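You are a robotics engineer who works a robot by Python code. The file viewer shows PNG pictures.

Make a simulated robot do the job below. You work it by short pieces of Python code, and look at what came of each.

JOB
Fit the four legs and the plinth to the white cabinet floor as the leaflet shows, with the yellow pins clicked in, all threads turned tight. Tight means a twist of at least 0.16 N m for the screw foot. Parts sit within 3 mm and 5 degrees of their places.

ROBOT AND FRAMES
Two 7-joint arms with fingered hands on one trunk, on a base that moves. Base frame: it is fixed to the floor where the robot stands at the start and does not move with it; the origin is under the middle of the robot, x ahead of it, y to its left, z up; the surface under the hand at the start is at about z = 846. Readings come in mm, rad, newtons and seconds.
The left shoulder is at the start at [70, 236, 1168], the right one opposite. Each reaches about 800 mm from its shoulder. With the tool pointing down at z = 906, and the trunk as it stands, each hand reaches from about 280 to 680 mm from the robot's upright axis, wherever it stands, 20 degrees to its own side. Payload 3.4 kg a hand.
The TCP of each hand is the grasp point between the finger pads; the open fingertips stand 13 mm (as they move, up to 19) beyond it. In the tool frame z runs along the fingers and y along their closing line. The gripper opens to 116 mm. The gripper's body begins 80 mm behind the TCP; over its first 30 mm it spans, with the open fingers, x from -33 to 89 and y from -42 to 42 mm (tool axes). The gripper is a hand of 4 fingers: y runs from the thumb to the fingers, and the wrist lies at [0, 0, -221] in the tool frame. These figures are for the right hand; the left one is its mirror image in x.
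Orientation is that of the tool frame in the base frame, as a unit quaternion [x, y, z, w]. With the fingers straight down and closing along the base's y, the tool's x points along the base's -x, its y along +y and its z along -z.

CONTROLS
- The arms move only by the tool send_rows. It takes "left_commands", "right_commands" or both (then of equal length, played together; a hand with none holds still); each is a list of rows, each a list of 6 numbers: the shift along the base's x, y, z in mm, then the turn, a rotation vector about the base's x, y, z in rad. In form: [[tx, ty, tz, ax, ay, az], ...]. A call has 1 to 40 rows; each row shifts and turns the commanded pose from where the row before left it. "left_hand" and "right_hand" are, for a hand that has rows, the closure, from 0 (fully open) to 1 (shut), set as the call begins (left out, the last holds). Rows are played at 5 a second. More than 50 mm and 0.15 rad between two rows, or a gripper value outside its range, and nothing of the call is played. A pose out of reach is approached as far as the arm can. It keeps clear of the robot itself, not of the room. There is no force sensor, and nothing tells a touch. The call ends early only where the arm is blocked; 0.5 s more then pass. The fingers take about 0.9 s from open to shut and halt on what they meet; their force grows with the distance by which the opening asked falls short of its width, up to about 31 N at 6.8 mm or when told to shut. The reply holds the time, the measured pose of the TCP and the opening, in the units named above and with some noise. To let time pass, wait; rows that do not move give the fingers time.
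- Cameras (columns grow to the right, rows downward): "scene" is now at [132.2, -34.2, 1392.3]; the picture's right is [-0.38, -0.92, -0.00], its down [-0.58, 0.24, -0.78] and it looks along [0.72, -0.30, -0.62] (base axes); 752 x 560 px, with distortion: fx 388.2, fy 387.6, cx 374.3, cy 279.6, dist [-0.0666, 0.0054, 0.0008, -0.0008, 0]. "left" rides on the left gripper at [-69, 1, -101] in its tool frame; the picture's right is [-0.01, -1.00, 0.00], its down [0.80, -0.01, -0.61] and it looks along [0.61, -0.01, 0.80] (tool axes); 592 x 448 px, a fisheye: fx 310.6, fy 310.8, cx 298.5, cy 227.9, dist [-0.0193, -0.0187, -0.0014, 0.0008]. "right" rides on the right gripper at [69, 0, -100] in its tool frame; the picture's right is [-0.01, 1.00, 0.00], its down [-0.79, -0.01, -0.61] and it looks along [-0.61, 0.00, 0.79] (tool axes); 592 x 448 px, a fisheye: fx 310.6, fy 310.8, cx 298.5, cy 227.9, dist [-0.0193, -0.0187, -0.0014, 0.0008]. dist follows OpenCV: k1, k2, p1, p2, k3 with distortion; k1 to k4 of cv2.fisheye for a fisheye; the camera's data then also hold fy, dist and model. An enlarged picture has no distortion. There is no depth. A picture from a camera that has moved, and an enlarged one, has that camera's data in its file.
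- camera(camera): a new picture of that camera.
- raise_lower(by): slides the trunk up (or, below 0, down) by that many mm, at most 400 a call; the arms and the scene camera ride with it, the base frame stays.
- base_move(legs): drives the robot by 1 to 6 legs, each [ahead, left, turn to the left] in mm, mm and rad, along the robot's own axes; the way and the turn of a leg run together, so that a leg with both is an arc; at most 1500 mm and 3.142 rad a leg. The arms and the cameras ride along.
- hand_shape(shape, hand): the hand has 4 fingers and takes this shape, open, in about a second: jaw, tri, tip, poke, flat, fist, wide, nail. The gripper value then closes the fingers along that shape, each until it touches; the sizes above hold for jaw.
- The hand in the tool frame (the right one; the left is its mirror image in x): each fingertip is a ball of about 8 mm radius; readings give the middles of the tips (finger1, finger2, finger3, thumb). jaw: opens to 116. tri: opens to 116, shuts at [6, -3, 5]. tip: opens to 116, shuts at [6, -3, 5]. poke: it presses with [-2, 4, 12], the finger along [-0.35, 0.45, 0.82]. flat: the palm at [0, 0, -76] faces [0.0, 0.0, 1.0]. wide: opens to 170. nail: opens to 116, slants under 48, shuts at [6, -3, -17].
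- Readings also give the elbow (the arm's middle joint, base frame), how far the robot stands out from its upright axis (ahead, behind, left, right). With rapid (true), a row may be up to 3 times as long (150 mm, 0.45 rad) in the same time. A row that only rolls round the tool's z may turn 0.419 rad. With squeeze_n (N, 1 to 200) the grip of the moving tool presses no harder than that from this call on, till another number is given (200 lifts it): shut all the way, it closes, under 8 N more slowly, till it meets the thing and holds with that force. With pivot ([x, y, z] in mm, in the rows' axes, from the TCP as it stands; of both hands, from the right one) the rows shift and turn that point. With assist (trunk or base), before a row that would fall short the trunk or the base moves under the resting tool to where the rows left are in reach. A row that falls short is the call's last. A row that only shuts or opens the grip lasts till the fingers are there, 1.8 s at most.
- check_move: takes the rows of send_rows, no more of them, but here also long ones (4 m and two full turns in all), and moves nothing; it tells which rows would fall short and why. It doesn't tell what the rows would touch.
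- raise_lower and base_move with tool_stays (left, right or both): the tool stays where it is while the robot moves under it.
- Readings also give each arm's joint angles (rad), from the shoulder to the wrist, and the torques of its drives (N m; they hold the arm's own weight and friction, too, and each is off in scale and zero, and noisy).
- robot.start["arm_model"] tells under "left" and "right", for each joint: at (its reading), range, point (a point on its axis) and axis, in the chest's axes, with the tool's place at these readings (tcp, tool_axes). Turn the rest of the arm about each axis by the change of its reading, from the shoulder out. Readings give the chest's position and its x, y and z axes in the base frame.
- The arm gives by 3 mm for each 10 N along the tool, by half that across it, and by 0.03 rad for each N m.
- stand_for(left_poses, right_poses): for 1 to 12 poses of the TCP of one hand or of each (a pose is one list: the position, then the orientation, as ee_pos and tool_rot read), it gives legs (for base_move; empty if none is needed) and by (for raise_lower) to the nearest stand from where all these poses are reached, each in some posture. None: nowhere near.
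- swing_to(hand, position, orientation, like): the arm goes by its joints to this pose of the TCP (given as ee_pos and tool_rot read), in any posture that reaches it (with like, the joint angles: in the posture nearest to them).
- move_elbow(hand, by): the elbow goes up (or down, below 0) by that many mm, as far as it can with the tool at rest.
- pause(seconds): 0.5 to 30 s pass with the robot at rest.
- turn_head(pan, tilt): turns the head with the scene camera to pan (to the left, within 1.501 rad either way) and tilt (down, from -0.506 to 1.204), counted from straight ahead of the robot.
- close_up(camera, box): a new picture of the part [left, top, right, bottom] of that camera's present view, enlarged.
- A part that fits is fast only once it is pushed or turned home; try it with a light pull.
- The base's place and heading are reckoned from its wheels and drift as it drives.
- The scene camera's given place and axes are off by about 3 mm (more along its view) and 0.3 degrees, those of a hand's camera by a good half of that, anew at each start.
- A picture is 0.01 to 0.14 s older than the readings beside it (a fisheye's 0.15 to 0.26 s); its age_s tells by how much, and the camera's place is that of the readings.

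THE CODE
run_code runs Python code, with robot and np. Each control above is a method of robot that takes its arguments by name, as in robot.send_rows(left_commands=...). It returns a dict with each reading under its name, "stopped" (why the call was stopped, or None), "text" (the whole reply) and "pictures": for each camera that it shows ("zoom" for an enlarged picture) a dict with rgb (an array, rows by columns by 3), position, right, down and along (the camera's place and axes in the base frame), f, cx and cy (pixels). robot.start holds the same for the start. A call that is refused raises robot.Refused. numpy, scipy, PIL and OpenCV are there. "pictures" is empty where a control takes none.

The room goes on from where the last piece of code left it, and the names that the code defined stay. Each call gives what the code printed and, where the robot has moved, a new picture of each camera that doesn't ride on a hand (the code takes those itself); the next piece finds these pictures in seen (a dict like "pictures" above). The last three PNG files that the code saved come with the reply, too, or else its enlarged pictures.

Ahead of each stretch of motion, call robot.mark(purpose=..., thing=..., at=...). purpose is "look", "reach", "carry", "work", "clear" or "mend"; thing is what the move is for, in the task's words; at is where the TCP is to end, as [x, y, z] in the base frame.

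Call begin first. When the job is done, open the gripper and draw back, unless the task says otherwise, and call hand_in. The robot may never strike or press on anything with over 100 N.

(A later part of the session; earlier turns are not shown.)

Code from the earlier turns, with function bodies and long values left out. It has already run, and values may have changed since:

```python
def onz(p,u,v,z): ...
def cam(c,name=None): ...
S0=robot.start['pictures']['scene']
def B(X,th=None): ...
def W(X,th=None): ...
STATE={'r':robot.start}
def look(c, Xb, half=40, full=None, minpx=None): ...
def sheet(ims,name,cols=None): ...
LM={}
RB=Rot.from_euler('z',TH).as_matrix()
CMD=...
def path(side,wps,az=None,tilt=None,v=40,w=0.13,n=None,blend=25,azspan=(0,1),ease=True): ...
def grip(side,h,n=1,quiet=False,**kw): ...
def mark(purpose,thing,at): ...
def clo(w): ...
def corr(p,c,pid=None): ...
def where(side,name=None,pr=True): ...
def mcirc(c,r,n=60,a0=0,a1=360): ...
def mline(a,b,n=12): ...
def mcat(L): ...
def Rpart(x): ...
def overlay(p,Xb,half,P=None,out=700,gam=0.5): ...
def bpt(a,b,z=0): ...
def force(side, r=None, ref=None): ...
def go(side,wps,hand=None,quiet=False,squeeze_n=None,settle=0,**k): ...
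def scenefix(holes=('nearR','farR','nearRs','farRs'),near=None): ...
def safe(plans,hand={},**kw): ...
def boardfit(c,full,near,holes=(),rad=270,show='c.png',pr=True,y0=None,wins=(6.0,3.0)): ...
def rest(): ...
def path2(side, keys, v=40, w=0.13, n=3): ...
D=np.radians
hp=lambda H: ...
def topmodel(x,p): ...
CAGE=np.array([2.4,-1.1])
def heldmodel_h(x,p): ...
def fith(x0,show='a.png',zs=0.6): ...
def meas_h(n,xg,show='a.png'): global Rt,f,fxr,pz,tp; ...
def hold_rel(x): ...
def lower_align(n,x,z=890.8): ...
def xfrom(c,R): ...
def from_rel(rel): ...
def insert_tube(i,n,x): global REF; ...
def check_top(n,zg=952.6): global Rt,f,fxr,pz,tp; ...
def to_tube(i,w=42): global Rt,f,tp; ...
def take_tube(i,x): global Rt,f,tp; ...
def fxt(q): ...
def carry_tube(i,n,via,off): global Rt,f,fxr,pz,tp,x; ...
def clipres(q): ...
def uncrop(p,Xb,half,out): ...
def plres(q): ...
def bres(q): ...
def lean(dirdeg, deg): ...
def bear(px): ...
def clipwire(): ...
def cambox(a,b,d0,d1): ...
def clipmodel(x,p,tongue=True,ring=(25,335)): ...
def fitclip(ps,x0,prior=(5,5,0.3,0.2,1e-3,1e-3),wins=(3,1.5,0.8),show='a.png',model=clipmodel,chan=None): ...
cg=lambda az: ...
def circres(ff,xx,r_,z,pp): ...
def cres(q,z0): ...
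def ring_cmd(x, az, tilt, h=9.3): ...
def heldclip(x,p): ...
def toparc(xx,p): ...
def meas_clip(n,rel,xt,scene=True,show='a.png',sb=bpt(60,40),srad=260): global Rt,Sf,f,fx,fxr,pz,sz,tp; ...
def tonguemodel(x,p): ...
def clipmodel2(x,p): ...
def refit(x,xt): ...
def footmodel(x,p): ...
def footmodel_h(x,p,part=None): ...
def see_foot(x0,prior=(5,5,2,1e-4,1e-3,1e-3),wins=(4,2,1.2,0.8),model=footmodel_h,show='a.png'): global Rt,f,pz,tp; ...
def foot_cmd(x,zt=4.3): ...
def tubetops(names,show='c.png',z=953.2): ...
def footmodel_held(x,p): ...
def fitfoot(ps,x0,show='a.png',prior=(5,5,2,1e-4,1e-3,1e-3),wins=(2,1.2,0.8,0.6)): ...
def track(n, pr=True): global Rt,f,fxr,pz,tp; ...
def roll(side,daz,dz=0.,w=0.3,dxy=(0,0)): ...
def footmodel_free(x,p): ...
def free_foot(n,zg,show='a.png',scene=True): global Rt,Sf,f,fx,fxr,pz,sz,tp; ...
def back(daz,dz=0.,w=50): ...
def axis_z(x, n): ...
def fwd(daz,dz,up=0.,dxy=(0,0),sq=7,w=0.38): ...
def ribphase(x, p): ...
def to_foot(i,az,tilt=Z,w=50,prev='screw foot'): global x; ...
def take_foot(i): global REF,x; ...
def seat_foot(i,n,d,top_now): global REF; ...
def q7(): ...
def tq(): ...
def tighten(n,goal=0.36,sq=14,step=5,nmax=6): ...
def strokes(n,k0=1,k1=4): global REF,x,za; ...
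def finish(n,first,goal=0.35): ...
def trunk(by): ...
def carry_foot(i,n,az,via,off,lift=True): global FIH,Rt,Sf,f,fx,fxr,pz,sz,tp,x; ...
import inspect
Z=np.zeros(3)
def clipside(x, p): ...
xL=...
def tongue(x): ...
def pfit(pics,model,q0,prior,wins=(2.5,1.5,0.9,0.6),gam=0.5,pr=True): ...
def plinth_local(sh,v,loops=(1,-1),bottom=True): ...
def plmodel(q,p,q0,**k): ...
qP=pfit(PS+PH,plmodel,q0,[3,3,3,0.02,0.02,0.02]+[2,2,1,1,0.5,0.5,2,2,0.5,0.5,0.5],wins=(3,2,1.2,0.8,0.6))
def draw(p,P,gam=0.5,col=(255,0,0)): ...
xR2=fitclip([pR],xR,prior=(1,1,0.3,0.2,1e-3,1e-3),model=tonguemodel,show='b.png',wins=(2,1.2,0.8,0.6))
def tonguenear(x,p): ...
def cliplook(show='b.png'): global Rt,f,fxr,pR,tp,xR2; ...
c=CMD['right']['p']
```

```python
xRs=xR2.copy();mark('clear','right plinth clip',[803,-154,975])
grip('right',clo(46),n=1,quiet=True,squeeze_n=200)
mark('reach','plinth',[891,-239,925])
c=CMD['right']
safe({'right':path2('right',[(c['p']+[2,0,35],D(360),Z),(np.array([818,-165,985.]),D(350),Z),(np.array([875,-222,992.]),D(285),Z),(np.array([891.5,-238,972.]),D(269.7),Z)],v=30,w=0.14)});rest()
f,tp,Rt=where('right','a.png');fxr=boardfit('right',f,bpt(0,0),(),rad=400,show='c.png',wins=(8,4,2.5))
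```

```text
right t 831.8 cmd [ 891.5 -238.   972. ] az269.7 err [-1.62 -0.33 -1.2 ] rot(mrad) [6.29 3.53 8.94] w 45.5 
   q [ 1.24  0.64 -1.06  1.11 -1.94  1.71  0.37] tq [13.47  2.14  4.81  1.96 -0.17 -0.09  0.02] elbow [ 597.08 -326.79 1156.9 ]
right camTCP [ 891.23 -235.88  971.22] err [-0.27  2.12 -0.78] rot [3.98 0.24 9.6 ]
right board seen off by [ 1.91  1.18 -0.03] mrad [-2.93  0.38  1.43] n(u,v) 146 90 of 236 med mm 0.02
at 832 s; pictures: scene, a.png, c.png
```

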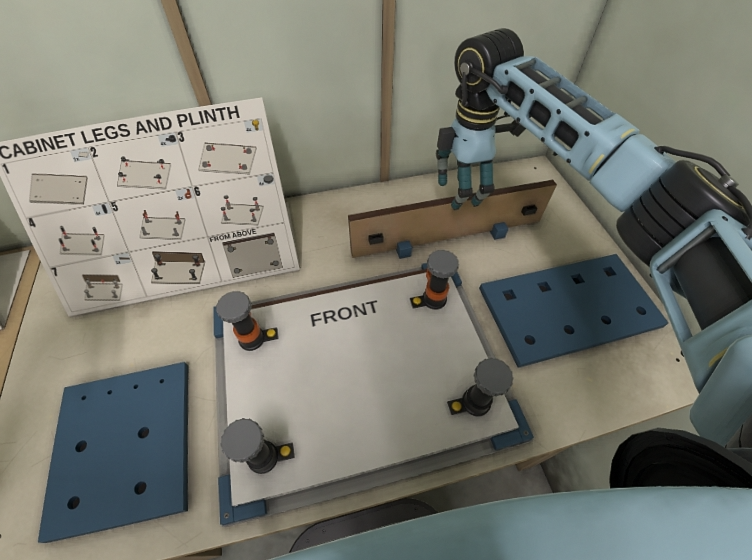

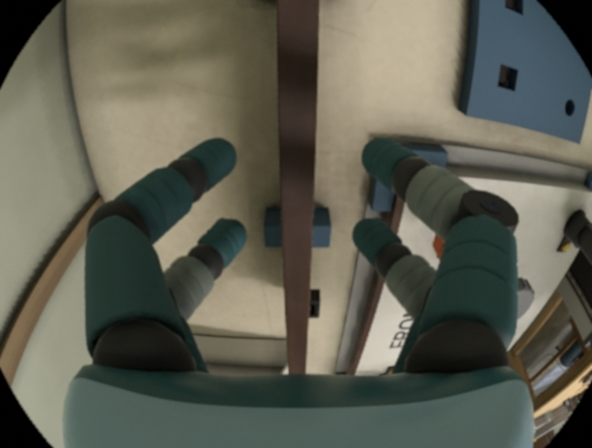

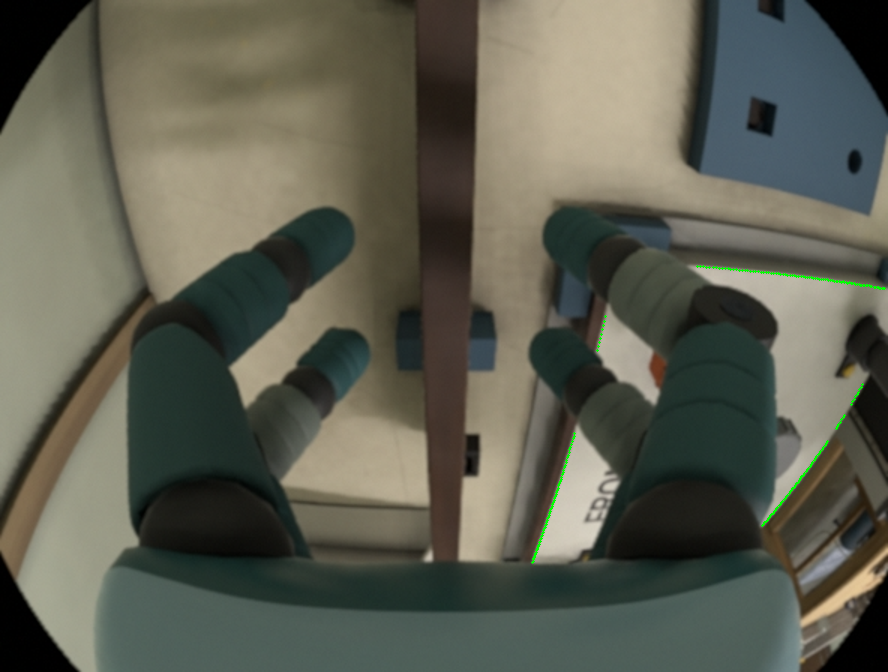

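```python
SH=np.array([200,97.9,15.95,155,12.95,12.0,54.15,41.0,3.6,8.45,7.9])
def tcpfix(fxr,f):
    # the tool's pose in the board's frame
    g=fxr(f);h=corr(f,'right');Ra=np.stack([g[k] for k in('right','down','along')],1)@np.stack([h[k] for k in('right','down','along')],1).T
    return B(g['position']+Ra@(W(tp)-h['position'])),RB.T@Ra@RB@Rt
Sf,fx=scenefix()
PS=[fx(look('scene',[885,y,900],70,Sf)) for y in(-90,-390)]
PH=[fxr(look('right',[889,y,945],25,f)) for y in(-290,-230,-150)]+[fxr(look('right',[877,-84,900],25,f))]
q1=pfit(PS+PH,plmodel,qP[:6],[3,3,3,0.02,0.02,0.02],wins=(2,1.2,0.8,0.6));print(q1[:3],np.degrees(q1[3:]))
tb,Rb=tcpfix(fxr,f);print('tcp',tb,'cage',tb+Rb@np.r_[CAGE,0],'yaw of x',np.degrees(np.arctan2(Rb[1,0],Rb[0,0])),'z',Rb[:,2])
print('top middle in tool',Rb.T@(q1[:3]+Rpart(q1)@[8,0,98]-tb),Rb.T@Rpart(q1))
sheet([draw(p,plmodel(q1,p,q1)[0]) for p in PS+PH],'b.png',3)
```

```text
scene board seen off by [ 0.1  -0.66 -0.26] mrad [-1.27  0.21  2.51] n(u,v) 221 177 of 398 med mm 0.01 
med [(0.04, 274), (0.05, 271), (0.13, 32), (0.1, 36), (0.14, 95), (0.12, 102)]
[ 882.63 -239.08  847.43] [-0.4  -0.08  0.52]
tcp [ 889.85 -236.32  971.69] cage [ 890.97 -238.71  971.69] yaw of x -89.58090584576419 z [ 0.  0. -1.]
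top middle in tool [ 2.79 -1.61 26.32] [[ 0.01 -1.   -0.  ]
 [-1.   -0.01 -0.01]
 [ 0.01  0.01 -1.  ]]
at 832 s; pictures: none, as the robot has not moved
```

```python
REF=STATE['r'];mark('reach','plinth',[891.7,-238.4,925])
go('right',[[891.6,-238.4,925.5]],az=D(269.0),v=20,hand=clo(32),settle=1);print(force('right',None,REF));REF=STATE['r']
grip('right',1.0,n=2,squeeze_n=200);print(force('right',None,REF),STATE['r']['right_fingertips']);rest()
f,tp,Rt=where('right','a.png')
```

```text
right t 833.9 cmd [ 891.6 -238.4  925.5] az269.0 err [-2.18  0.36 -3.2 ] rot(mrad) [2.7  0.86 5.95] w 33.7 
   q [ 1.16  0.63 -1.09  1.08 -1.97  1.61  0.38] tq [14.2   1.5   4.85  1.6  -0.09  0.01  0.01] elbow [ 593.98 -323.23 1145.  ]
[ 0.06 -0.07 -0.13]
right t 836.0 cmd [ 891.6 -238.4  925.5] az269.0 err [-2.02  0.47 -3.6 ] rot(mrad) [ 4.47 -0.06  5.06] w 12.9 
   q [ 1.16  0.63 -1.09  1.08 -1.96  1.61  0.38] tq [15.58  2.66  5.28  1.57 -0.24  0.15 -0.01] elbow [ 593.98 -323.23 1145.  ]
[ 0.38  1.1  -2.62] [[18.6, 13.1, 4.4], [-19.8, 13.0, 3.0], [-19.3, -11.7, 4.8], [19.1, -11.8, 3.4]]
right camTCP [ 890.49 -237.33  922.76] err [-1.11  1.07 -2.74] rot [6.03 0.03 5.43]
at 837 s; pictures: scene, a.png
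```

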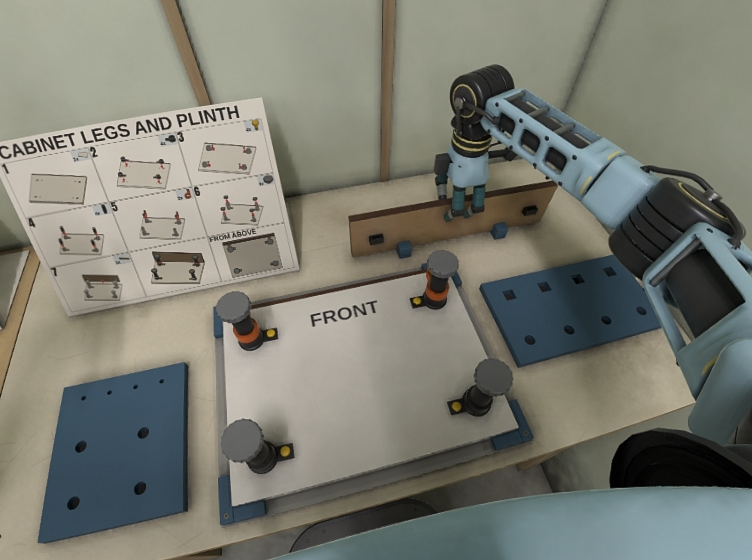

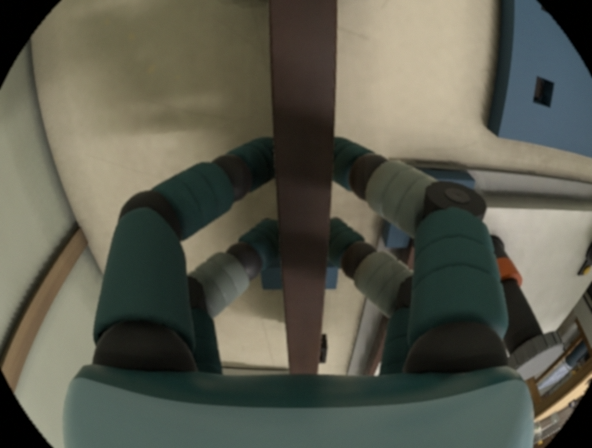

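```python
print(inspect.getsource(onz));S0=corr(seen['scene'],'scene');print(onz(S0,[[299,270],[180,293]],846))
mark('carry','plinth',[795,2,966])
c=CMD['right']['p']
go('right',[c+[0,0,44]],v=12,settle=1);print(force('right',None,REF),STATE['r']['right_grip_width'])
```

```text
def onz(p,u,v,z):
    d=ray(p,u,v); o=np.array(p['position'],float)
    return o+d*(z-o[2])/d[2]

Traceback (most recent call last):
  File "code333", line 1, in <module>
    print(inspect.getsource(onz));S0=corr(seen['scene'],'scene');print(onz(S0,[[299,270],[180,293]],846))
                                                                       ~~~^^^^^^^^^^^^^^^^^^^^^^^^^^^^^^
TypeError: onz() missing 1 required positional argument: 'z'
at 837 s; pictures: none, as the robot has not moved
```

```python
S0=corr(seen['scene'],'scene');print(B(onz(S0,299,270,846)),B(onz(S0,180,293,846)))
mark('carry','plinth',[795,2,966])
c=CMD['right']['p']
go('right',[c+[0,0,44]],v=12,settle=1);print(force('right',None,REF),STATE['r']['right_grip_width'])
```

```text
[881.42  62.8  846.  ] [885.13 281.2  846.  ]
right t 838.6 cmd [ 891.6 -238.4  969.5] az269.0 err [-0.94  0.02 -2.4 ] rot(mrad) [ 1.78 -0.92  7.74] w 13.0 
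   q [ 1.23  0.64 -1.07  1.12 -1.94  1.7   0.39] tq [15.65  2.26  6.16  2.26 -0.11 -0.03  0.02] elbow [ 596.06 -326.92 1158.2 ]
[-0.14  0.14 -3.73] 13.0
at 839 s; pictures: scene
```

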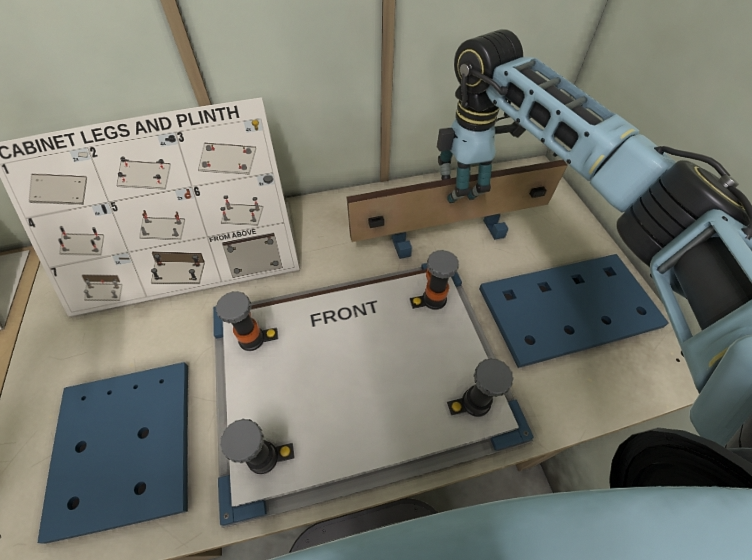

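```python
rows,end=path('right',[[836,-198,971],[834,-25,971],[808,2.4,970]],v=28,blend=30)
safe({'right':(rows+[[0.]*6],end)});rest();REF=STATE['r']
f,tp,Rt=where('right','a.png');fxr=boardfit('right',f,bpt(0,0),(),rad=400,show='c.png',wins=(8,4,2.5))
```

```text
right t 842.6 cmd [808.    2.4 970. ] az269.0 err [-1.6  -0.43 -3.8 ] rot(mrad) [ 1.78 -0.92  7.74] w 13.2 
   q [ 1.18  0.3  -1.15  1.45 -1.99  1.8   1.03] tq [14.59 -0.08  6.6   2.29 -0.15 -0.05  0.01] elbow [ 628.1 -240.  1133.8]
right camTCP [807.13   3.83 966.04] err [-0.87  1.43 -3.96] rot [0.18 1.34 5.99]
right board seen off by [ 1.96 -0.66 -0.51] mrad [-2.   -1.91 -0.28] n(u,v) 52 2 of 54 med mm 0.03 WEAK
at 843 s; pictures: scene, a.png, c.png
```

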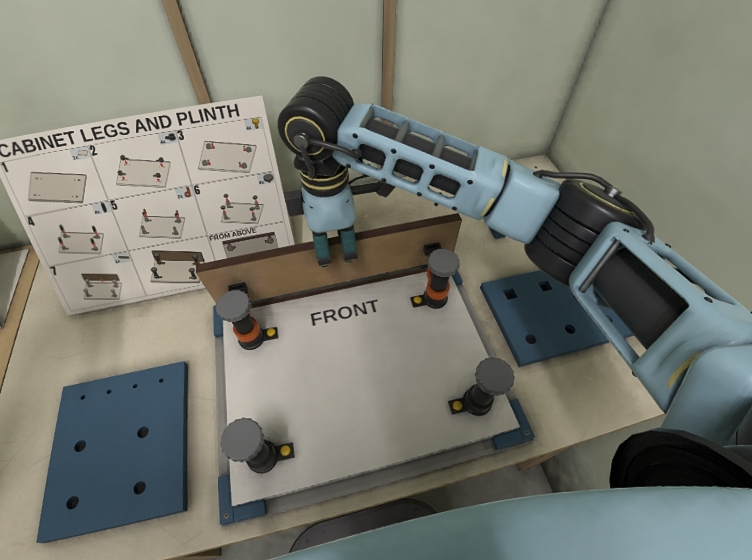

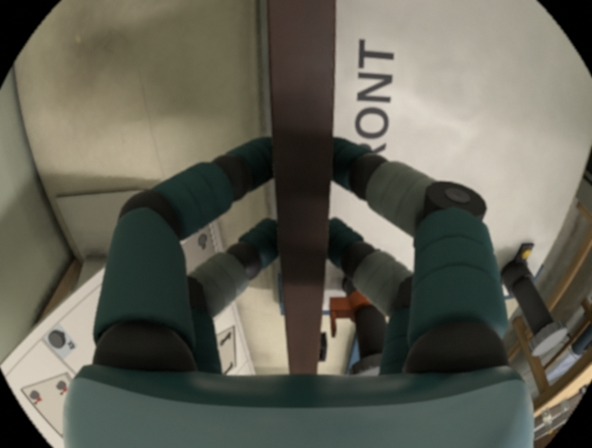

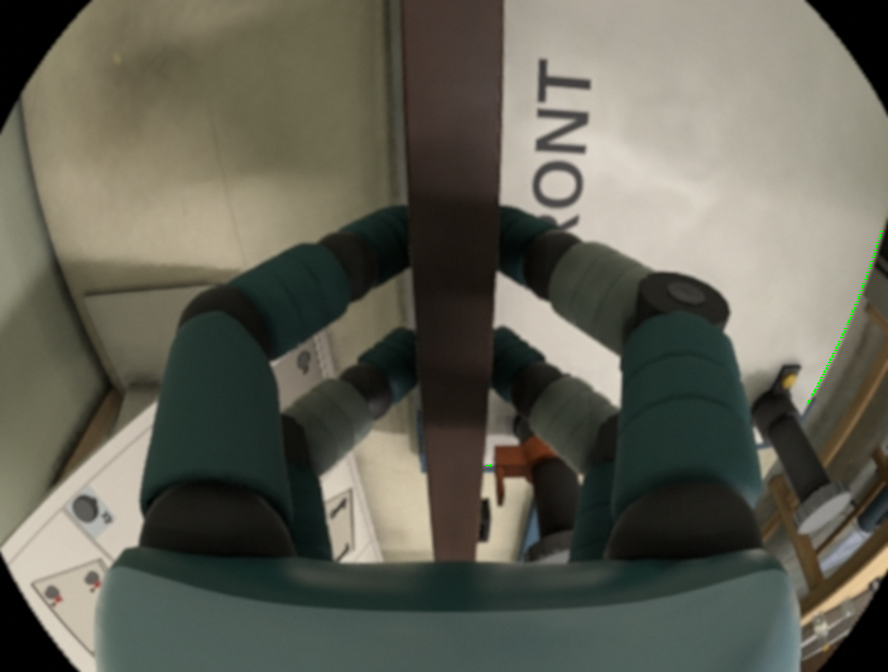

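```python
Sf=cam('scene');fx=boardfit('scene',Sf,bpt(0,0),(),rad=400,show='c.png')
PS=[fx(look('scene',[798,y,935],62,Sf)) for y in(160,55,-55,-160)]
q2=pfit(PS,plmodel,[799,2,890,D(-0.3),0,0],[3,3,3,0.02,0.02,0.02],wins=(5,3,2,1.2,0.8,0.6));print(q2[:3],np.degrees(q2[3:]))
sheet([draw(p,plmodel(q2,p,q2)[0]) for p in PS],'b.png',2)
hz=corr(look('right',[785,157,925],32,f),'right');sheet([overlay(hz,[785,157,925],36,None,out=900,gam=0.5)],'a.png')
```

```text
scene board seen off by [ 0.1  -0.68 -0.34] mrad [-1.3   0.32  2.15] n(u,v) 212 181 of 393 med mm 0.01 
med [(0.05, 222), (0.03, 158), (0.04, 188), (0.05, 228)]
[799.38   0.23 892.37] [-0.41 -0.78 -0.91]
at 843 s; pictures: c.png, b.png, a.png
```

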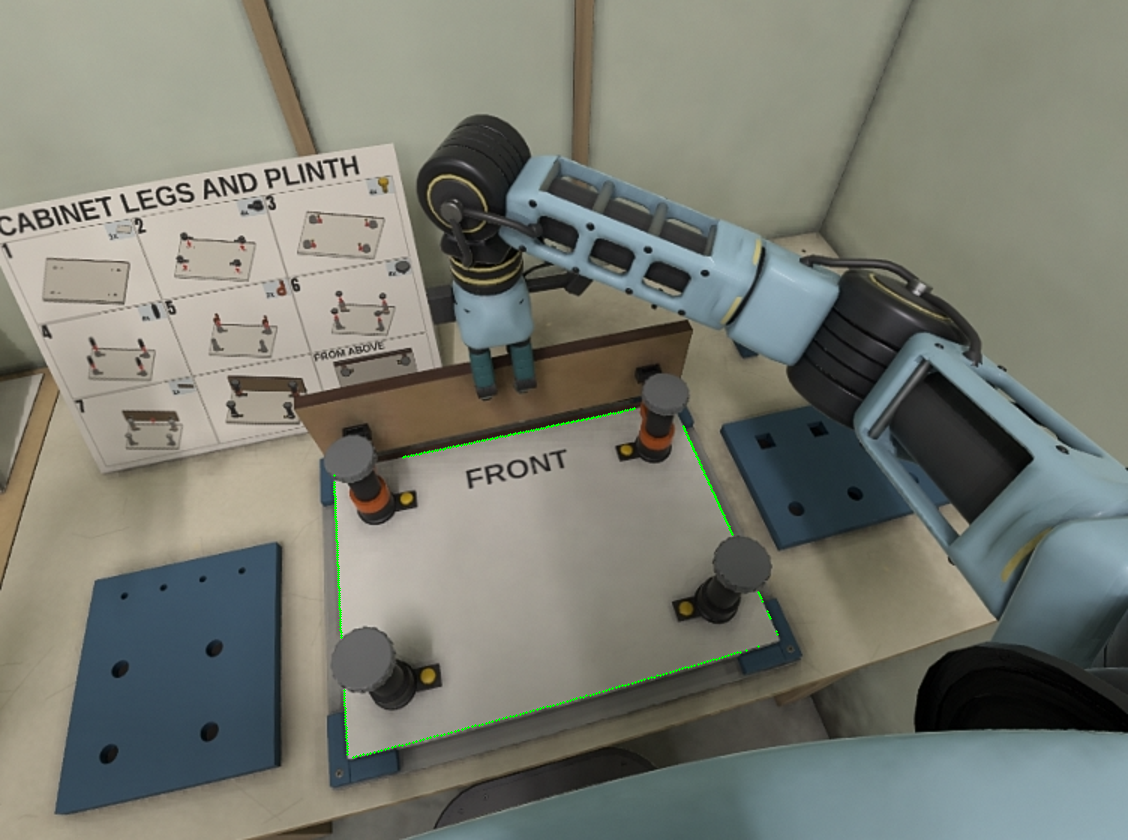

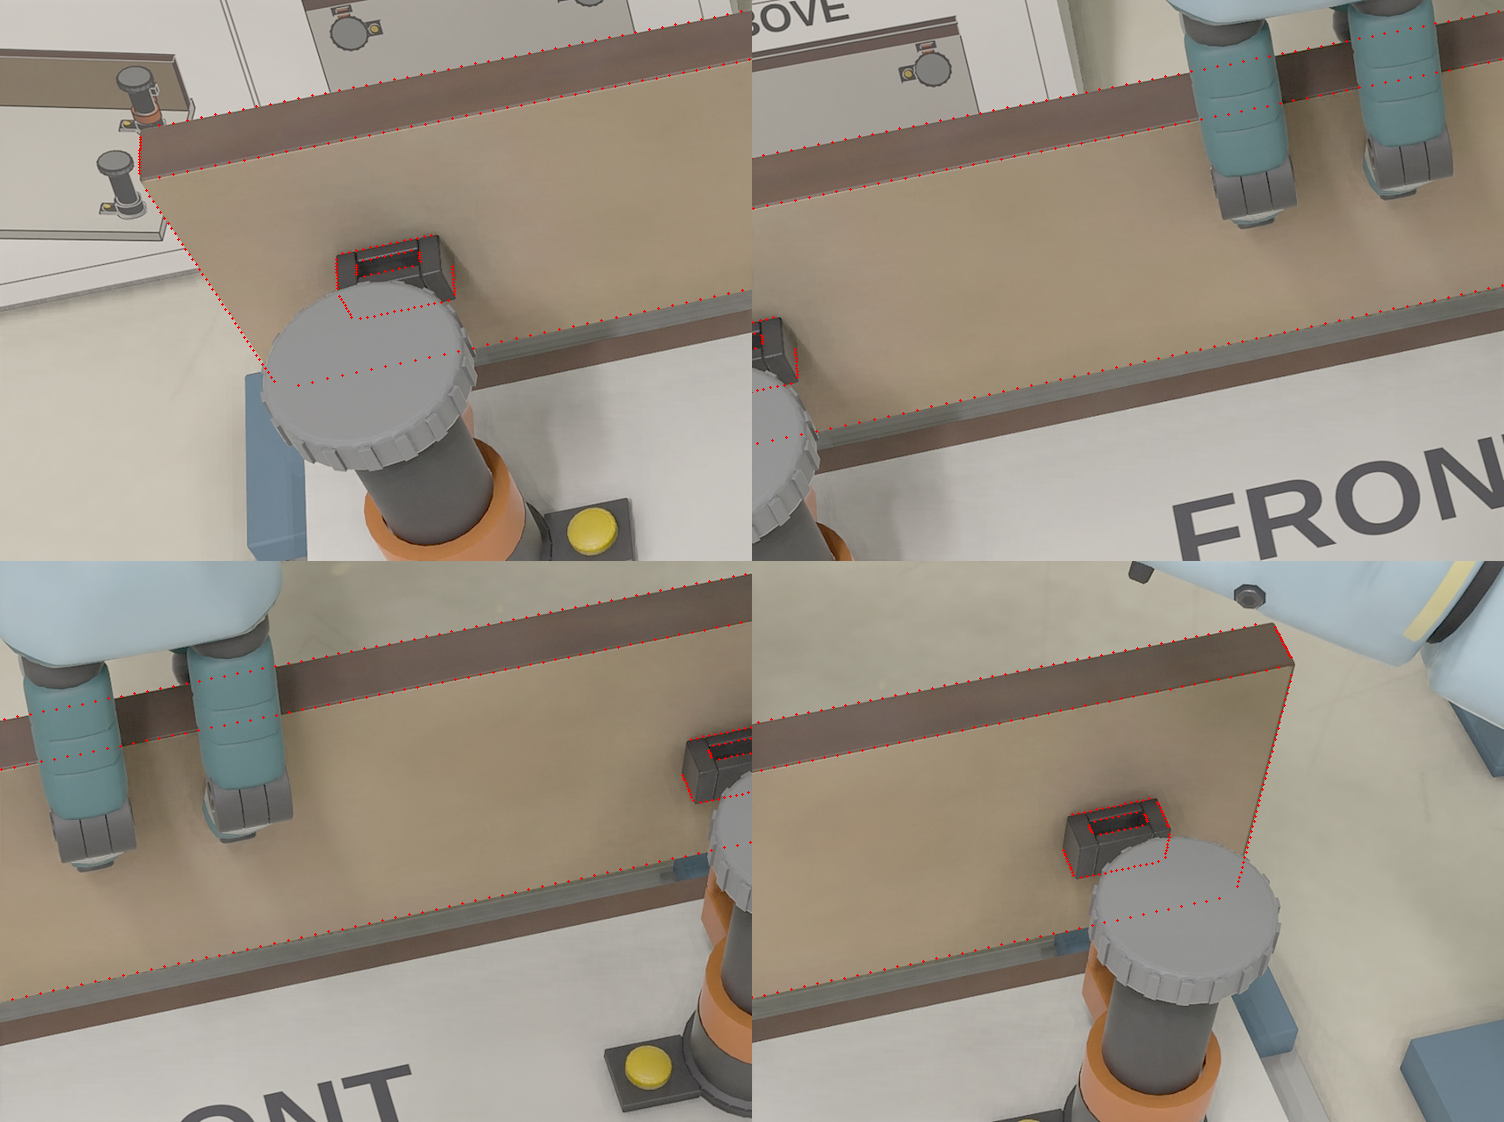

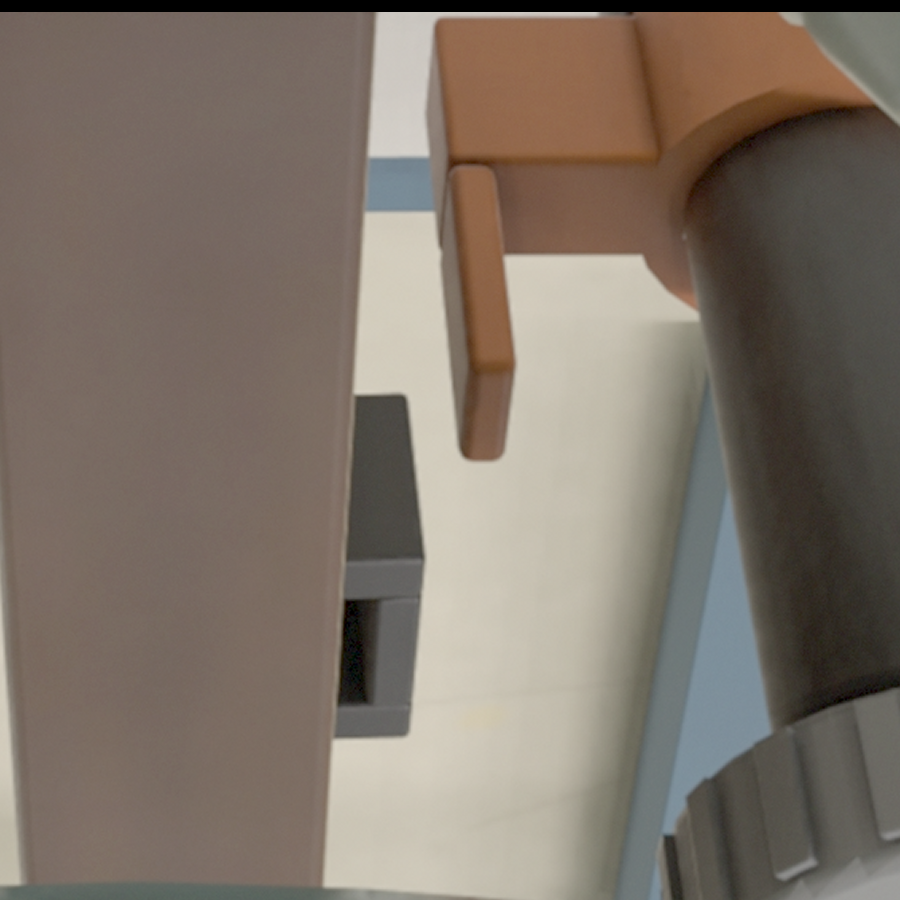

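```python
TG=dict(Lo=34.9,t=3.55,w=6.95,Ht=34.8,H=14.95)
def tongue_hand(q,p,q0,top=True):
    Lo,t,w,Ht,H=[TG[k] for k in('Lo','t','w','Ht','H')]
    if len(q)>6: t,Ht=q[6:8]
    Li=Lo-t;v=Rpart(q0[:6]).T@(B(p['position'])-q0[:3]);e=0.05;zt=Ht-2 if top else H+6
    M=[mline((Li,-w+.3,H+1),(Li,-w+.3,zt),16),mline((Lo,w-.3 if v[0]>Lo else -w+.3,H+1),(Lo,w-.3 if v[0]>Lo else -w+.3,zt),16),mline((20,-w+e,e),(Lo-1,-w+e,e),14),mline((20,w-e,H-e),(Li-1,w-e,H-e),12),mline((Lo,w-.3 if v[0]>Lo else -w+.3,1),(Lo,w-.3 if v[0]>Lo else -w+.3,H-1),10)]
    if top: M+=[mline((Li,-w+1,Ht-.3),(Li,w-1,Ht-.3),10),mline((Li+.8,w-.15,Ht-.15),(Lo-.8,w-.15,Ht-.15),5)]+([mline((Lo,-w+1,Ht-.3),(Lo,w-1,Ht-.3),10)] if v[0]<Lo+3 else [mline((Lo,w-.3,Ht-5),(Lo,w-.3,Ht-1),4)])
    M,T=mcat(M);R=Rpart(q[:6]);return M@R.T+q[:3],T@R.T
def plinth_hand(q,p,q0):
    L,H,T,S,lw,d,zt,zb,s0,s1,sw=SH;e=0.05;v=Rpart(q0[:6]).T@(B(p['position'])-q0[:3])
    M=mcat([mline((T-e,v[1]+5,H-.3),(T-e,95,H-.3),60),mline((e,v[1]+5,H-.3),(e,95,H-.3),60),mline((-d+e,S-lw+.2,zb+1),(-d+e,S-lw+.2,zt-1),12),mline((-d+e,S-lw+1,zt-.2),(-d+e,S+lw-1,zt-.2),14),
       mline((-d+1,S-lw+e,zb+e),(-7.5,S-lw+e,zb+e),6),mline((-d+1,S+lw-e,zt-e),(-6,S+lw-e,zt-e),6),mline((-d+1,S-lw+.1,zt-.1),(-6,S-lw+.1,zt-.1),6),mline((-s1,S-sw+1,zt-.2),(-s1,S+sw-1,zt-.2),8)])
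    R=Rpart(q[:6]);return M[0]@R.T+q[:3],M[1]@R.T
def slot(q,s): return q[:3]+Rpart(q)@[-6.0,s*155,SH[7]]
def tg(x): return x[:3]+Rpart(x)@[TG['Lo']-TG['t']/2,0,TG['Ht']]
hs=[corr(look('right',[800,y,990],14,f),'right') for y in(-45,5)]
qh=pfit(hs+[hz],plinth_hand,q2+[1.5,0,0,0,0,0],[3,1,1,0.02,0.005,0.01],wins=(3,2,1.2,0.7,0.5));print(qh[:3],np.degrees(qh[3:]))
xh=pfit([hz],tongue_hand,np.r_[749,157.5,888,0,0,0,3.55,34.8],[3,1,1,0.02,1e-3,0.01,0.5,0.5],wins=(3,2,1.2,0.7,0.5));print(xh[:3],np.degrees(xh[3:6]),xh[6:])
print('left: slot - tongue (hand)',slot(qh,1)-tg(xh[:6]),' (scene)',slot(q2,1)-tg(xL),' right',slot(q2,-1)-tg(xRs))
sheet([overlay(hz,[785,157,925],36,np.r_[plinth_hand(qh,hz,qh)[0],tongue_hand(xh,hz,xh)[0]],out=900,gam=0.5)]+[draw(p,plinth_hand(qh,p,qh)[0]) for p in hs[:1]],'a.png')
```

```text
med [(0.06, 22), (0.04, 23), (0.04, 92)]
[801.06  -0.09 890.94] [-0.44 -0.84 -1.36]
med [(0.03, 72)]
[748.68 156.86 887.24] [-0.77 -0.    0.03] [ 3.67 34.99]
left: slot - tongue (hand) [13.49 -0.88  7.52]  (scene) [12.72 -2.    8.2 ]  right [12.07 -0.53 12.46]
at 843 s; pictures: a.png
```

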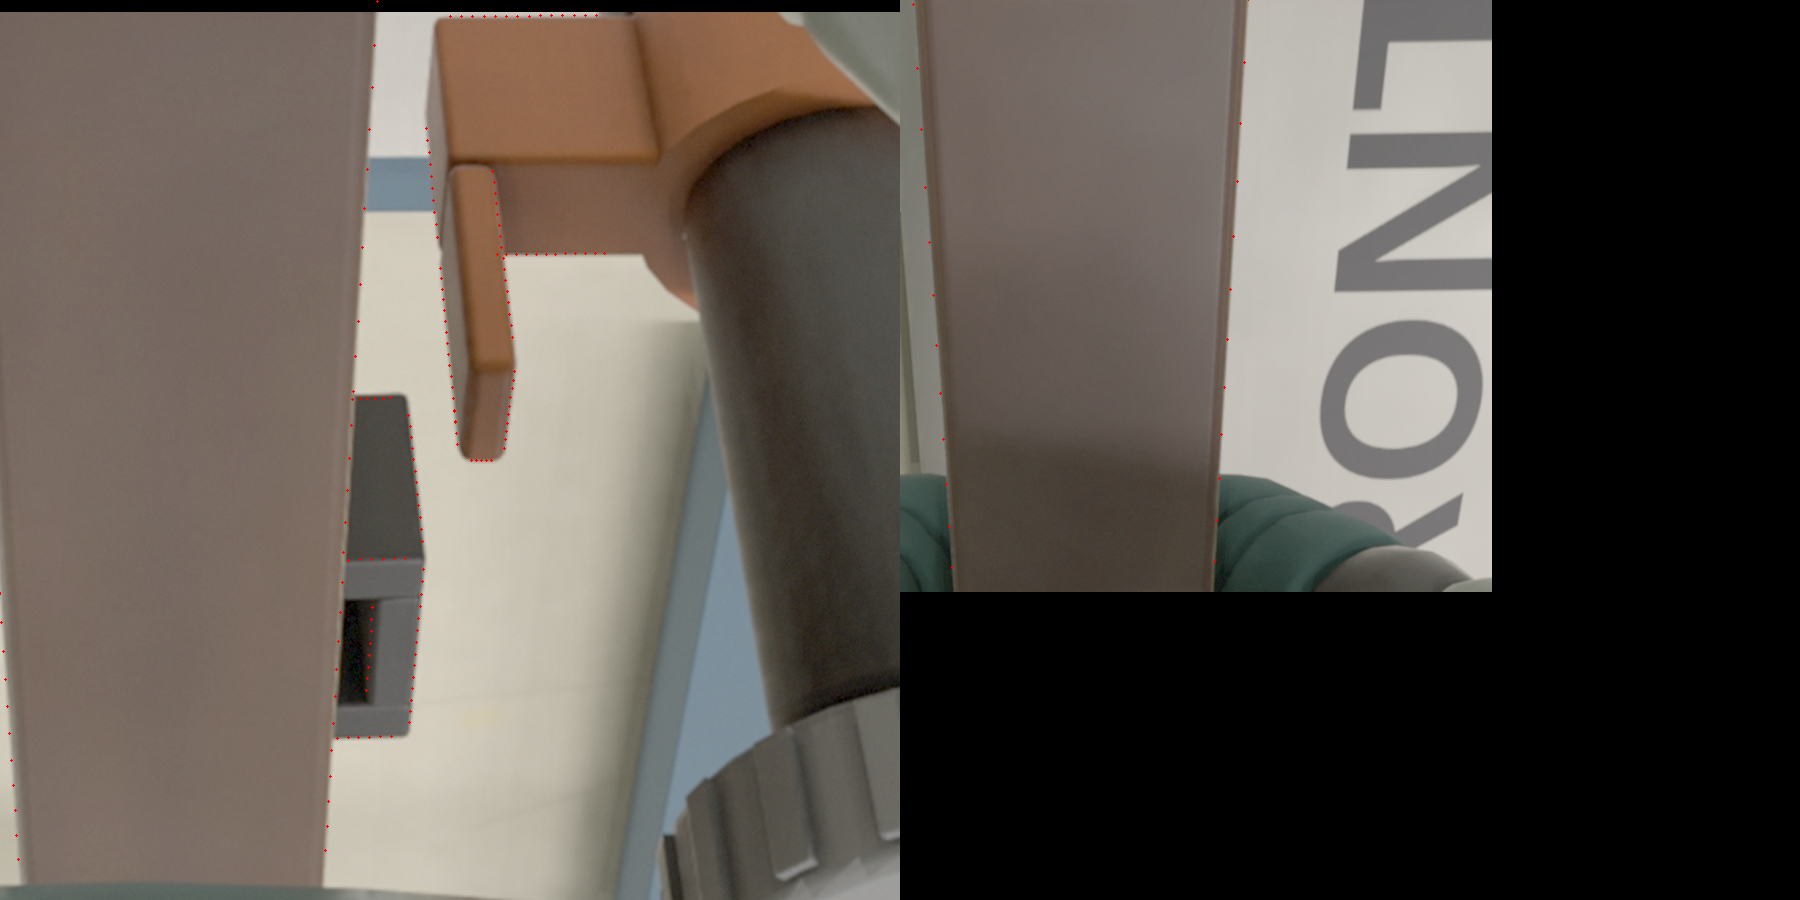

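```python
def clip_scene(q,p,q0,tongue_=True):
    Lo,t,w,Ht,H=[TG[k] for k in('Lo','t','w','Ht','H')];Ro=q[6] if len(q)>6 else 18.35
    v=Rpart(q0[:6]).T@(B(p['position'])-q0[:3]);az=np.degrees(np.arctan2(v[1],v[0]));s=np.sign(v[1])
    M=[mcirc((0,0,0),Ro,30,az-70,az+70),mcirc((0,0,H),Ro,24,az-60,az+60),mcirc((0,0,H),Ro,8,az+90,az+108),mcirc((0,0,H),Ro,8,az-108,az-90),mcirc((0,0,H),Ro-4.1,20,az-50,az+50)]
    for k in(1,-1):
        a=D(az+k*88);M.append(mline((Ro*np.cos(a),Ro*np.sin(a),1),(Ro*np.cos(a),Ro*np.sin(a),H-1),10))
    if s>0: M+=[mline((20,w-.1,0.1),(Lo-1,w-.1,0.1),14),mline((Lo-.15,w-.15,1),(Lo-.15,w-.15,H-1),12)]+([mline((Lo-.2,w-.2,H+1),(Lo-.2,w-.2,H+13),10)] if tongue_ else [])
    else: M+=[mline((25,-w+.1,0.1),(33,-w+.1,0.1),10)]
    M,T=mcat(M);R=Rpart(q[:6]);return M@R.T+q[:3],T@R.T
TG.update(t=3.65,Ht=34.95)
cs=[fx(look('scene',[757,y,900],32,Sf,minpx=30)) for y in(155,-151)]
xs=[pfit([p],clip_scene,np.r_[x0,18.35],[1,1,0.05,0.03,1e-4,1e-4,0.3],wins=(1.5,1,0.7,0.5)) for p,x0 in zip(cs,([747.4,157.3,887.95,0,0,0],[746.2,-153.5,887.95,0.01,0,0]))]
for xx in xs: print(xx[:3],np.degrees(xx[3]),xx[6],tg(xx[:6]))
sheet([overlay(p,xx[:3]+[10,0,12],32,clip_scene(xx,p,xx)[0],out=800,gam=0.6) for p,xx in zip(cs,xs)],'a.png')
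print('L',slot(q2,1)-tg(xs[0][:6]),'R',slot(q2,-1)-tg(xs[1][:6]))
```

```text
med [(0.05, 119)]
med [(0.05, 144)]
[748.27 157.75 887.95] -1.310337136825433 18.44231926436622 [781.33 157.   922.9 ]
[ 746.25 -154.01  887.95] 0.8892382340703604 18.428087138609904 [ 779.32 -153.49  922.9 ]
L [12.53 -1.18  8.26] R [12.28 -0.65 12.46]
at 843 s; pictures: a.png
```

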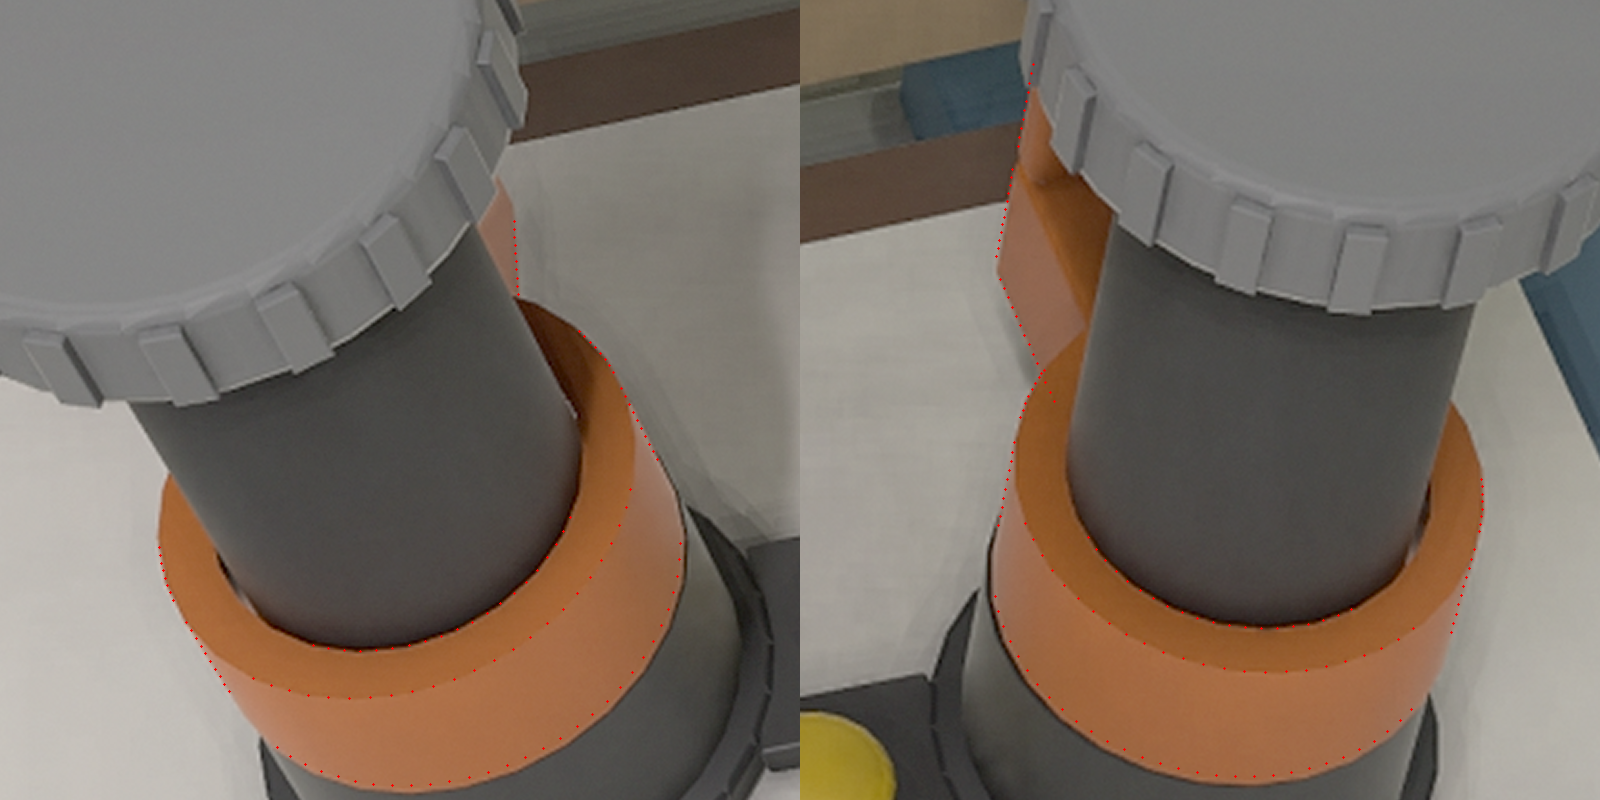

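```python
SH=qP[6:].copy();SH[8:10]=[3.6,8.45];print(SH)
def plscene(q,p,q0):
    P,T=plmodel(q,p,q0);o=B(p['position']);keep=np.ones(len(P),bool);P0=plmodel(q0,p,q0)[0]
    for n_ in('farL','farR'):
        for z_ in(957,963,969):
            t=(z_-P0[:,2])/(o[2]-P0[:,2]);keep&=~((t>0)&(np.linalg.norm(P0[:,:2]+t[:,None]*(o[:2]-P0[:,:2])-LM[n_][:2],axis=1)<26))
    keep&=~((np.abs(P0[:,1]-q0[1])<40)&(P0[:,2]>q0[2]+60))
    return P[keep],T[keep]
q2=pfit(PS,plscene,q2,[3,3,3,0.02,0.02,0.02],wins=(2,1.2,0.8,0.6));print(q2[:3],np.degrees(q2[3:]))
print('L',slot(q2,1)-tg(xs[0][:6]),'R',slot(q2,-1)-tg(xs[1][:6]))
qh=pfit(hs+[hz],plinth_hand,q2+[1.5,0,0,0,0,0],[3,1,1,0.02,0.005,0.01],wins=(3,2,1.2,0.7,0.5));print(qh[:3],np.degrees(qh[3:]))
xh=pfit([hz],tongue_hand,np.r_[749,157.5,888,0,0,0],[3,1,1,0.02,1e-3,0.01],wins=(3,2,1.2,0.7,0.5));print(xh[:3],np.degrees(xh[3:6]))
print('left (hand)',slot(qh,1)-tg(xh))
# free shape from the scene alone, for a check of the loops
qq=pfit(PS,plscene,np.r_[q2,SH],[3,3,3,0.02,0.02,0.02]+[0.01,1,1,1,0.5,0.5,1,1,0.5,0.5,0.5],wins=(1.2,0.8,0.6));print(qq[:3],np.degrees(qq[3:6]),qq[6:])
```

```text
[200.37  98.03  15.9  155.45  12.98  12.03  54.25  41.02   3.6    8.45   7.88]
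med [(0.05, 203), (0.04, 126), (0.04, 157), (0.06, 215)]
[800.1    0.16 891.36] [-0.42 -0.79 -0.86]
L [13.3  -1.25  7.27] R [13.03 -0.72 11.49]
med [(0.04, 22), (0.05, 23), (0.03, 92)]
[801.05  -0.39 890.78] [-0.45 -0.85 -1.35]
med [(0.03, 72)]
[748.69 156.82 887.28] [-0.81 -0.    0.01]
left (hand) [13.57 -1.11  7.16]
med [(0.03, 203), (0.02, 126), (0.02, 157), (0.02, 214)]
[800.9   0.1 890.2] [-0.38 -0.75 -1.43] [200.37  99.37  15.88 155.63  12.94  11.86  55.17  41.05   3.49   8.37   7.97]
at 843 s; pictures: none, as the robot has not moved
```

```python
SH=qq[6:].copy();q2=qq[:6].copy();XS=[xx[:6].copy() for xx in xs]
def slot(q,s): return q[:3]+Rpart(q)@[-(SH[8]+SH[9])/2,s*155.3,SH[7]]
def plook(g,top=True,show=True):
    global f,tp,Rt,Sf,fx,PS,q2,qh,xh,hz,hs,XS,cs,oL,oR,oH
    f,tp,Rt=where('right',pr=False);Sf=cam('scene');fx=boardfit('scene',Sf,bpt(-60,0),(),rad=400,show=None,pr=False)
    PS=[fx(look('scene',[g[0],y,g[2]+45],62,Sf)) for y in(160,55,-55,-160)]
    q2=pfit(PS,plscene,g,[3,3,3,0.02,0.02,0.02],wins=(3,2,1.2,0.8,0.6),pr=False)
    cs=[fx(look('scene',[757,y,900],32,Sf,minpx=30)) for y in(155,-151)]
    XS=[pfit([p],lambda q,p,q0:clip_scene(np.r_[q,18.43],p,q0,top),x0,[1,1,0.05,0.03,1e-4,1e-4],wins=(1.5,1,0.7,0.5),pr=False) for p,x0 in zip(cs,XS)]
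    hz=corr(look('right',[782,157,q2[2]+32],32,f),'right');hs=[corr(look('right',[q2[0],y,q2[2]+99],14,f),'right') for y in(-45,5)]
    qh=pfit(hs+[hz],plinth_hand,q2+[1.2,0,0,0,0,0],[3,1,1,0.02,0.005,0.01],wins=(3,2,1.2,0.7,0.5),pr=False)
    d=slot(qh,1)-slot(q2,1)
    xh=pfit([hz],lambda q,p,q0:tongue_hand(q,p,q0,top),XS[0]+np.r_[d,0,0,0],[2,1,1,0.02,1e-3,0.01],wins=(2,1.2,0.7,0.5),pr=False)
    oL,oR,oH=slot(q2,1)-tg(XS[0]),slot(q2,-1)-tg(XS[1]),slot(qh,1)-tg(xh)
    print('plinth',q2[:3],'yaw,roll,lean',np.degrees(q2[3:]),'| L',oL,'L(hand)',oH,'R',oR);print('  tongues',tg(XS[0]),tg(XS[1]),'yaw',np.degrees([XS[0][3],XS[1][3]]),'hand tilt',np.degrees(xh[5]),'F',force('right',None,REF))
    if show:
        sheet([overlay(hz,[782,157,q2[2]+32],34,np.r_[plinth_hand(qh,hz,qh)[0],tongue_hand(xh,hz,xh,top)[0]],out=800,gam=0.5),overlay(PS[3],[775,-150,920],45,np.r_[plscene(q2,PS[3],q2)[0],clip_scene(XS[1],PS[3],XS[1])[0]],out=800,gam=0.5)],'a.png')
c=CMD['right']
go('right',[c['p']+[-12.6,0.95,0]],tilt=[0,D(1.4),0],v=4,settle=2,quiet=True);rest()
plook(q2+[-14.5,0.95,0,0,0,D(1.4)])
```

```text
plinth [785.28   1.22 891.76] yaw,roll,lean [-0.18 -0.37 -0.01] | L [-1.86 -0.06  8.89] L(hand) [-0.35 -0.12  8.67] R [-0.33  0.02 10.91]
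  tongues [781.7  156.86 922.9 ] [ 779.17 -153.81  922.9 ] yaw [-1.21  0.85] hand tilt -0.03903595462358245 F [0.09 0.16 0.3 ]
at 845 s; pictures: scene, a.png
```

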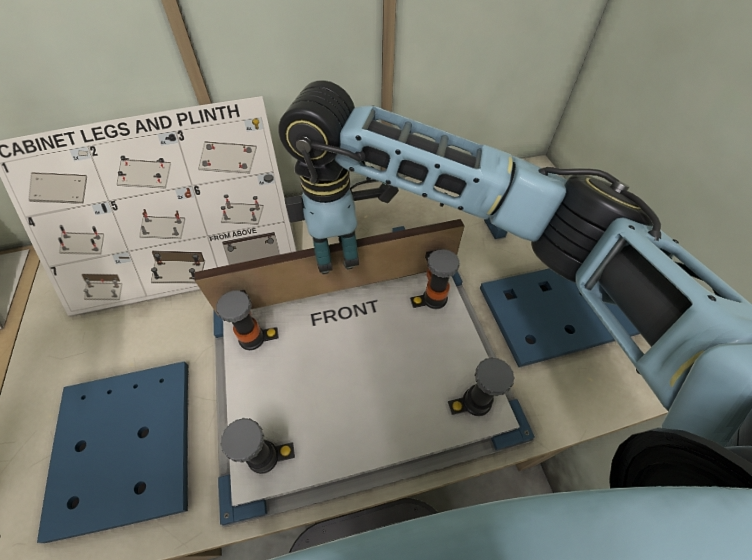

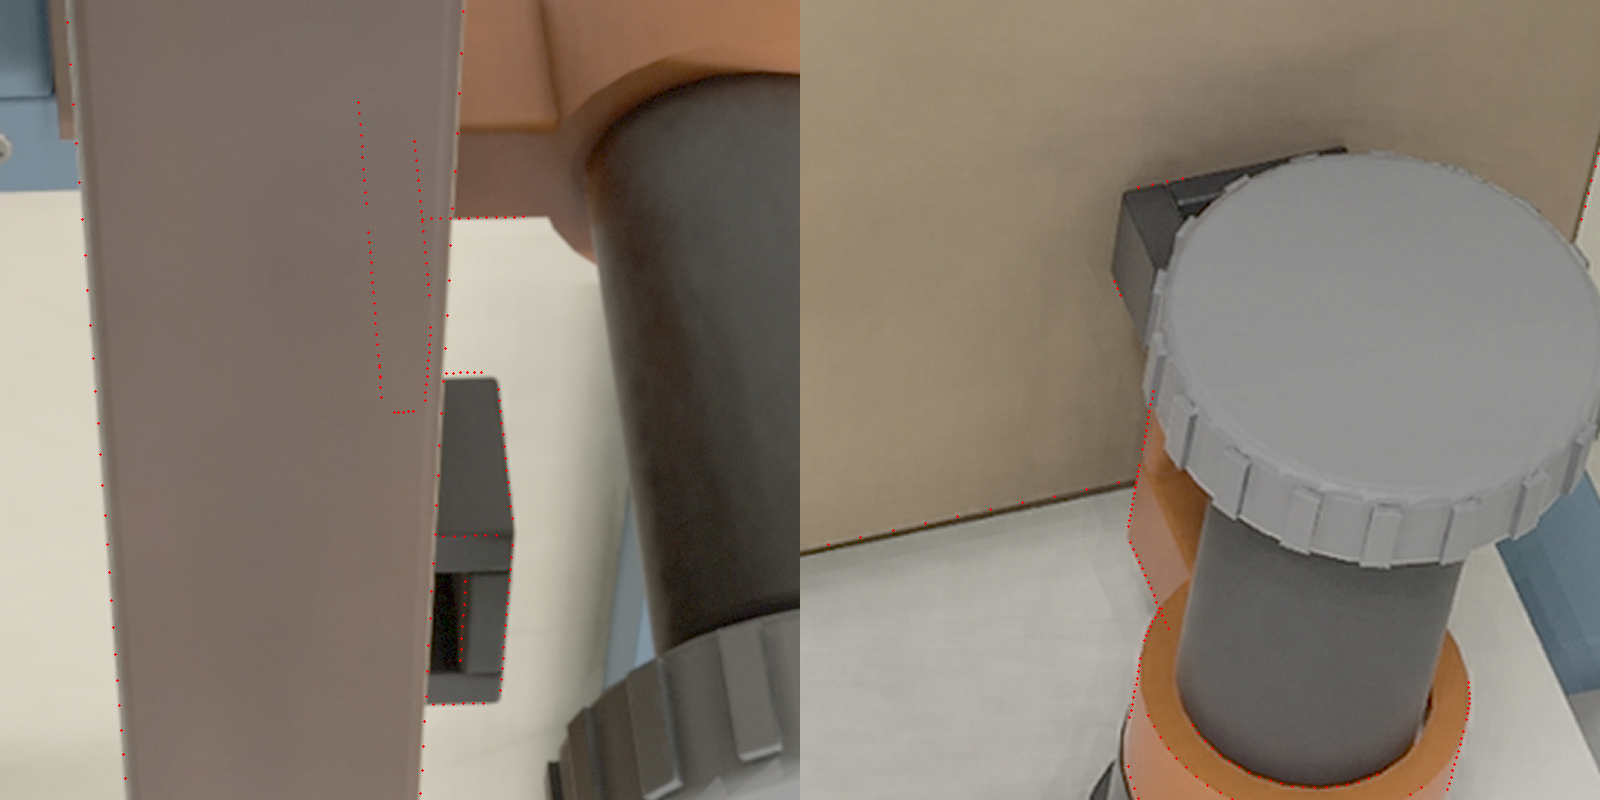

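```python
import os,glob
fs=sorted(glob.glob('*zoom.png')+glob.glob('**/*zoom.png',recursive=True),key=os.path.getmtime);print(os.getcwd(),len(fs),fs[-5:])
print(hz.keys(),[ (k,v) for k,v in hz.items() if k not in('rgb','raw')])
print(os.listdir('.')[:20])
```

```text
/workdir/runs/start0 2271 ['pics/1578_zoom.png', 'pics/2714_zoom.png', 'pics/2868_zoom.png', 'pics/2114_zoom.png', 'pics/123_zoom.png']
dict_keys(['position', 'right', 'down', 'along', 'f', 'cx', 'cy', 'age_s', 'rgb', 'raw']) [('position', array([ 604.9 , -521.55, 1065.04])), ('right', array([-0.79,  0.61,  0.02])), ('down', array([0.49, 0.62, 0.61])), ('along', array([ 0.35,  0.5 , -0.79])), ('f', 1960.1), ('cx', 174.9), ('cy', -425.0), ('age_s', 0.201)]
['now.json', '.link', 'r.png', 'leaf.png', '.new', 'a.png', '.mark', 'c.png', '.shown', 'z3.png', 'z1.png', 'l.png', 'printed.txt', 'pics', 'z2.png', 'b.png']
at 845 s; pictures: none, as the robot has not moved
```

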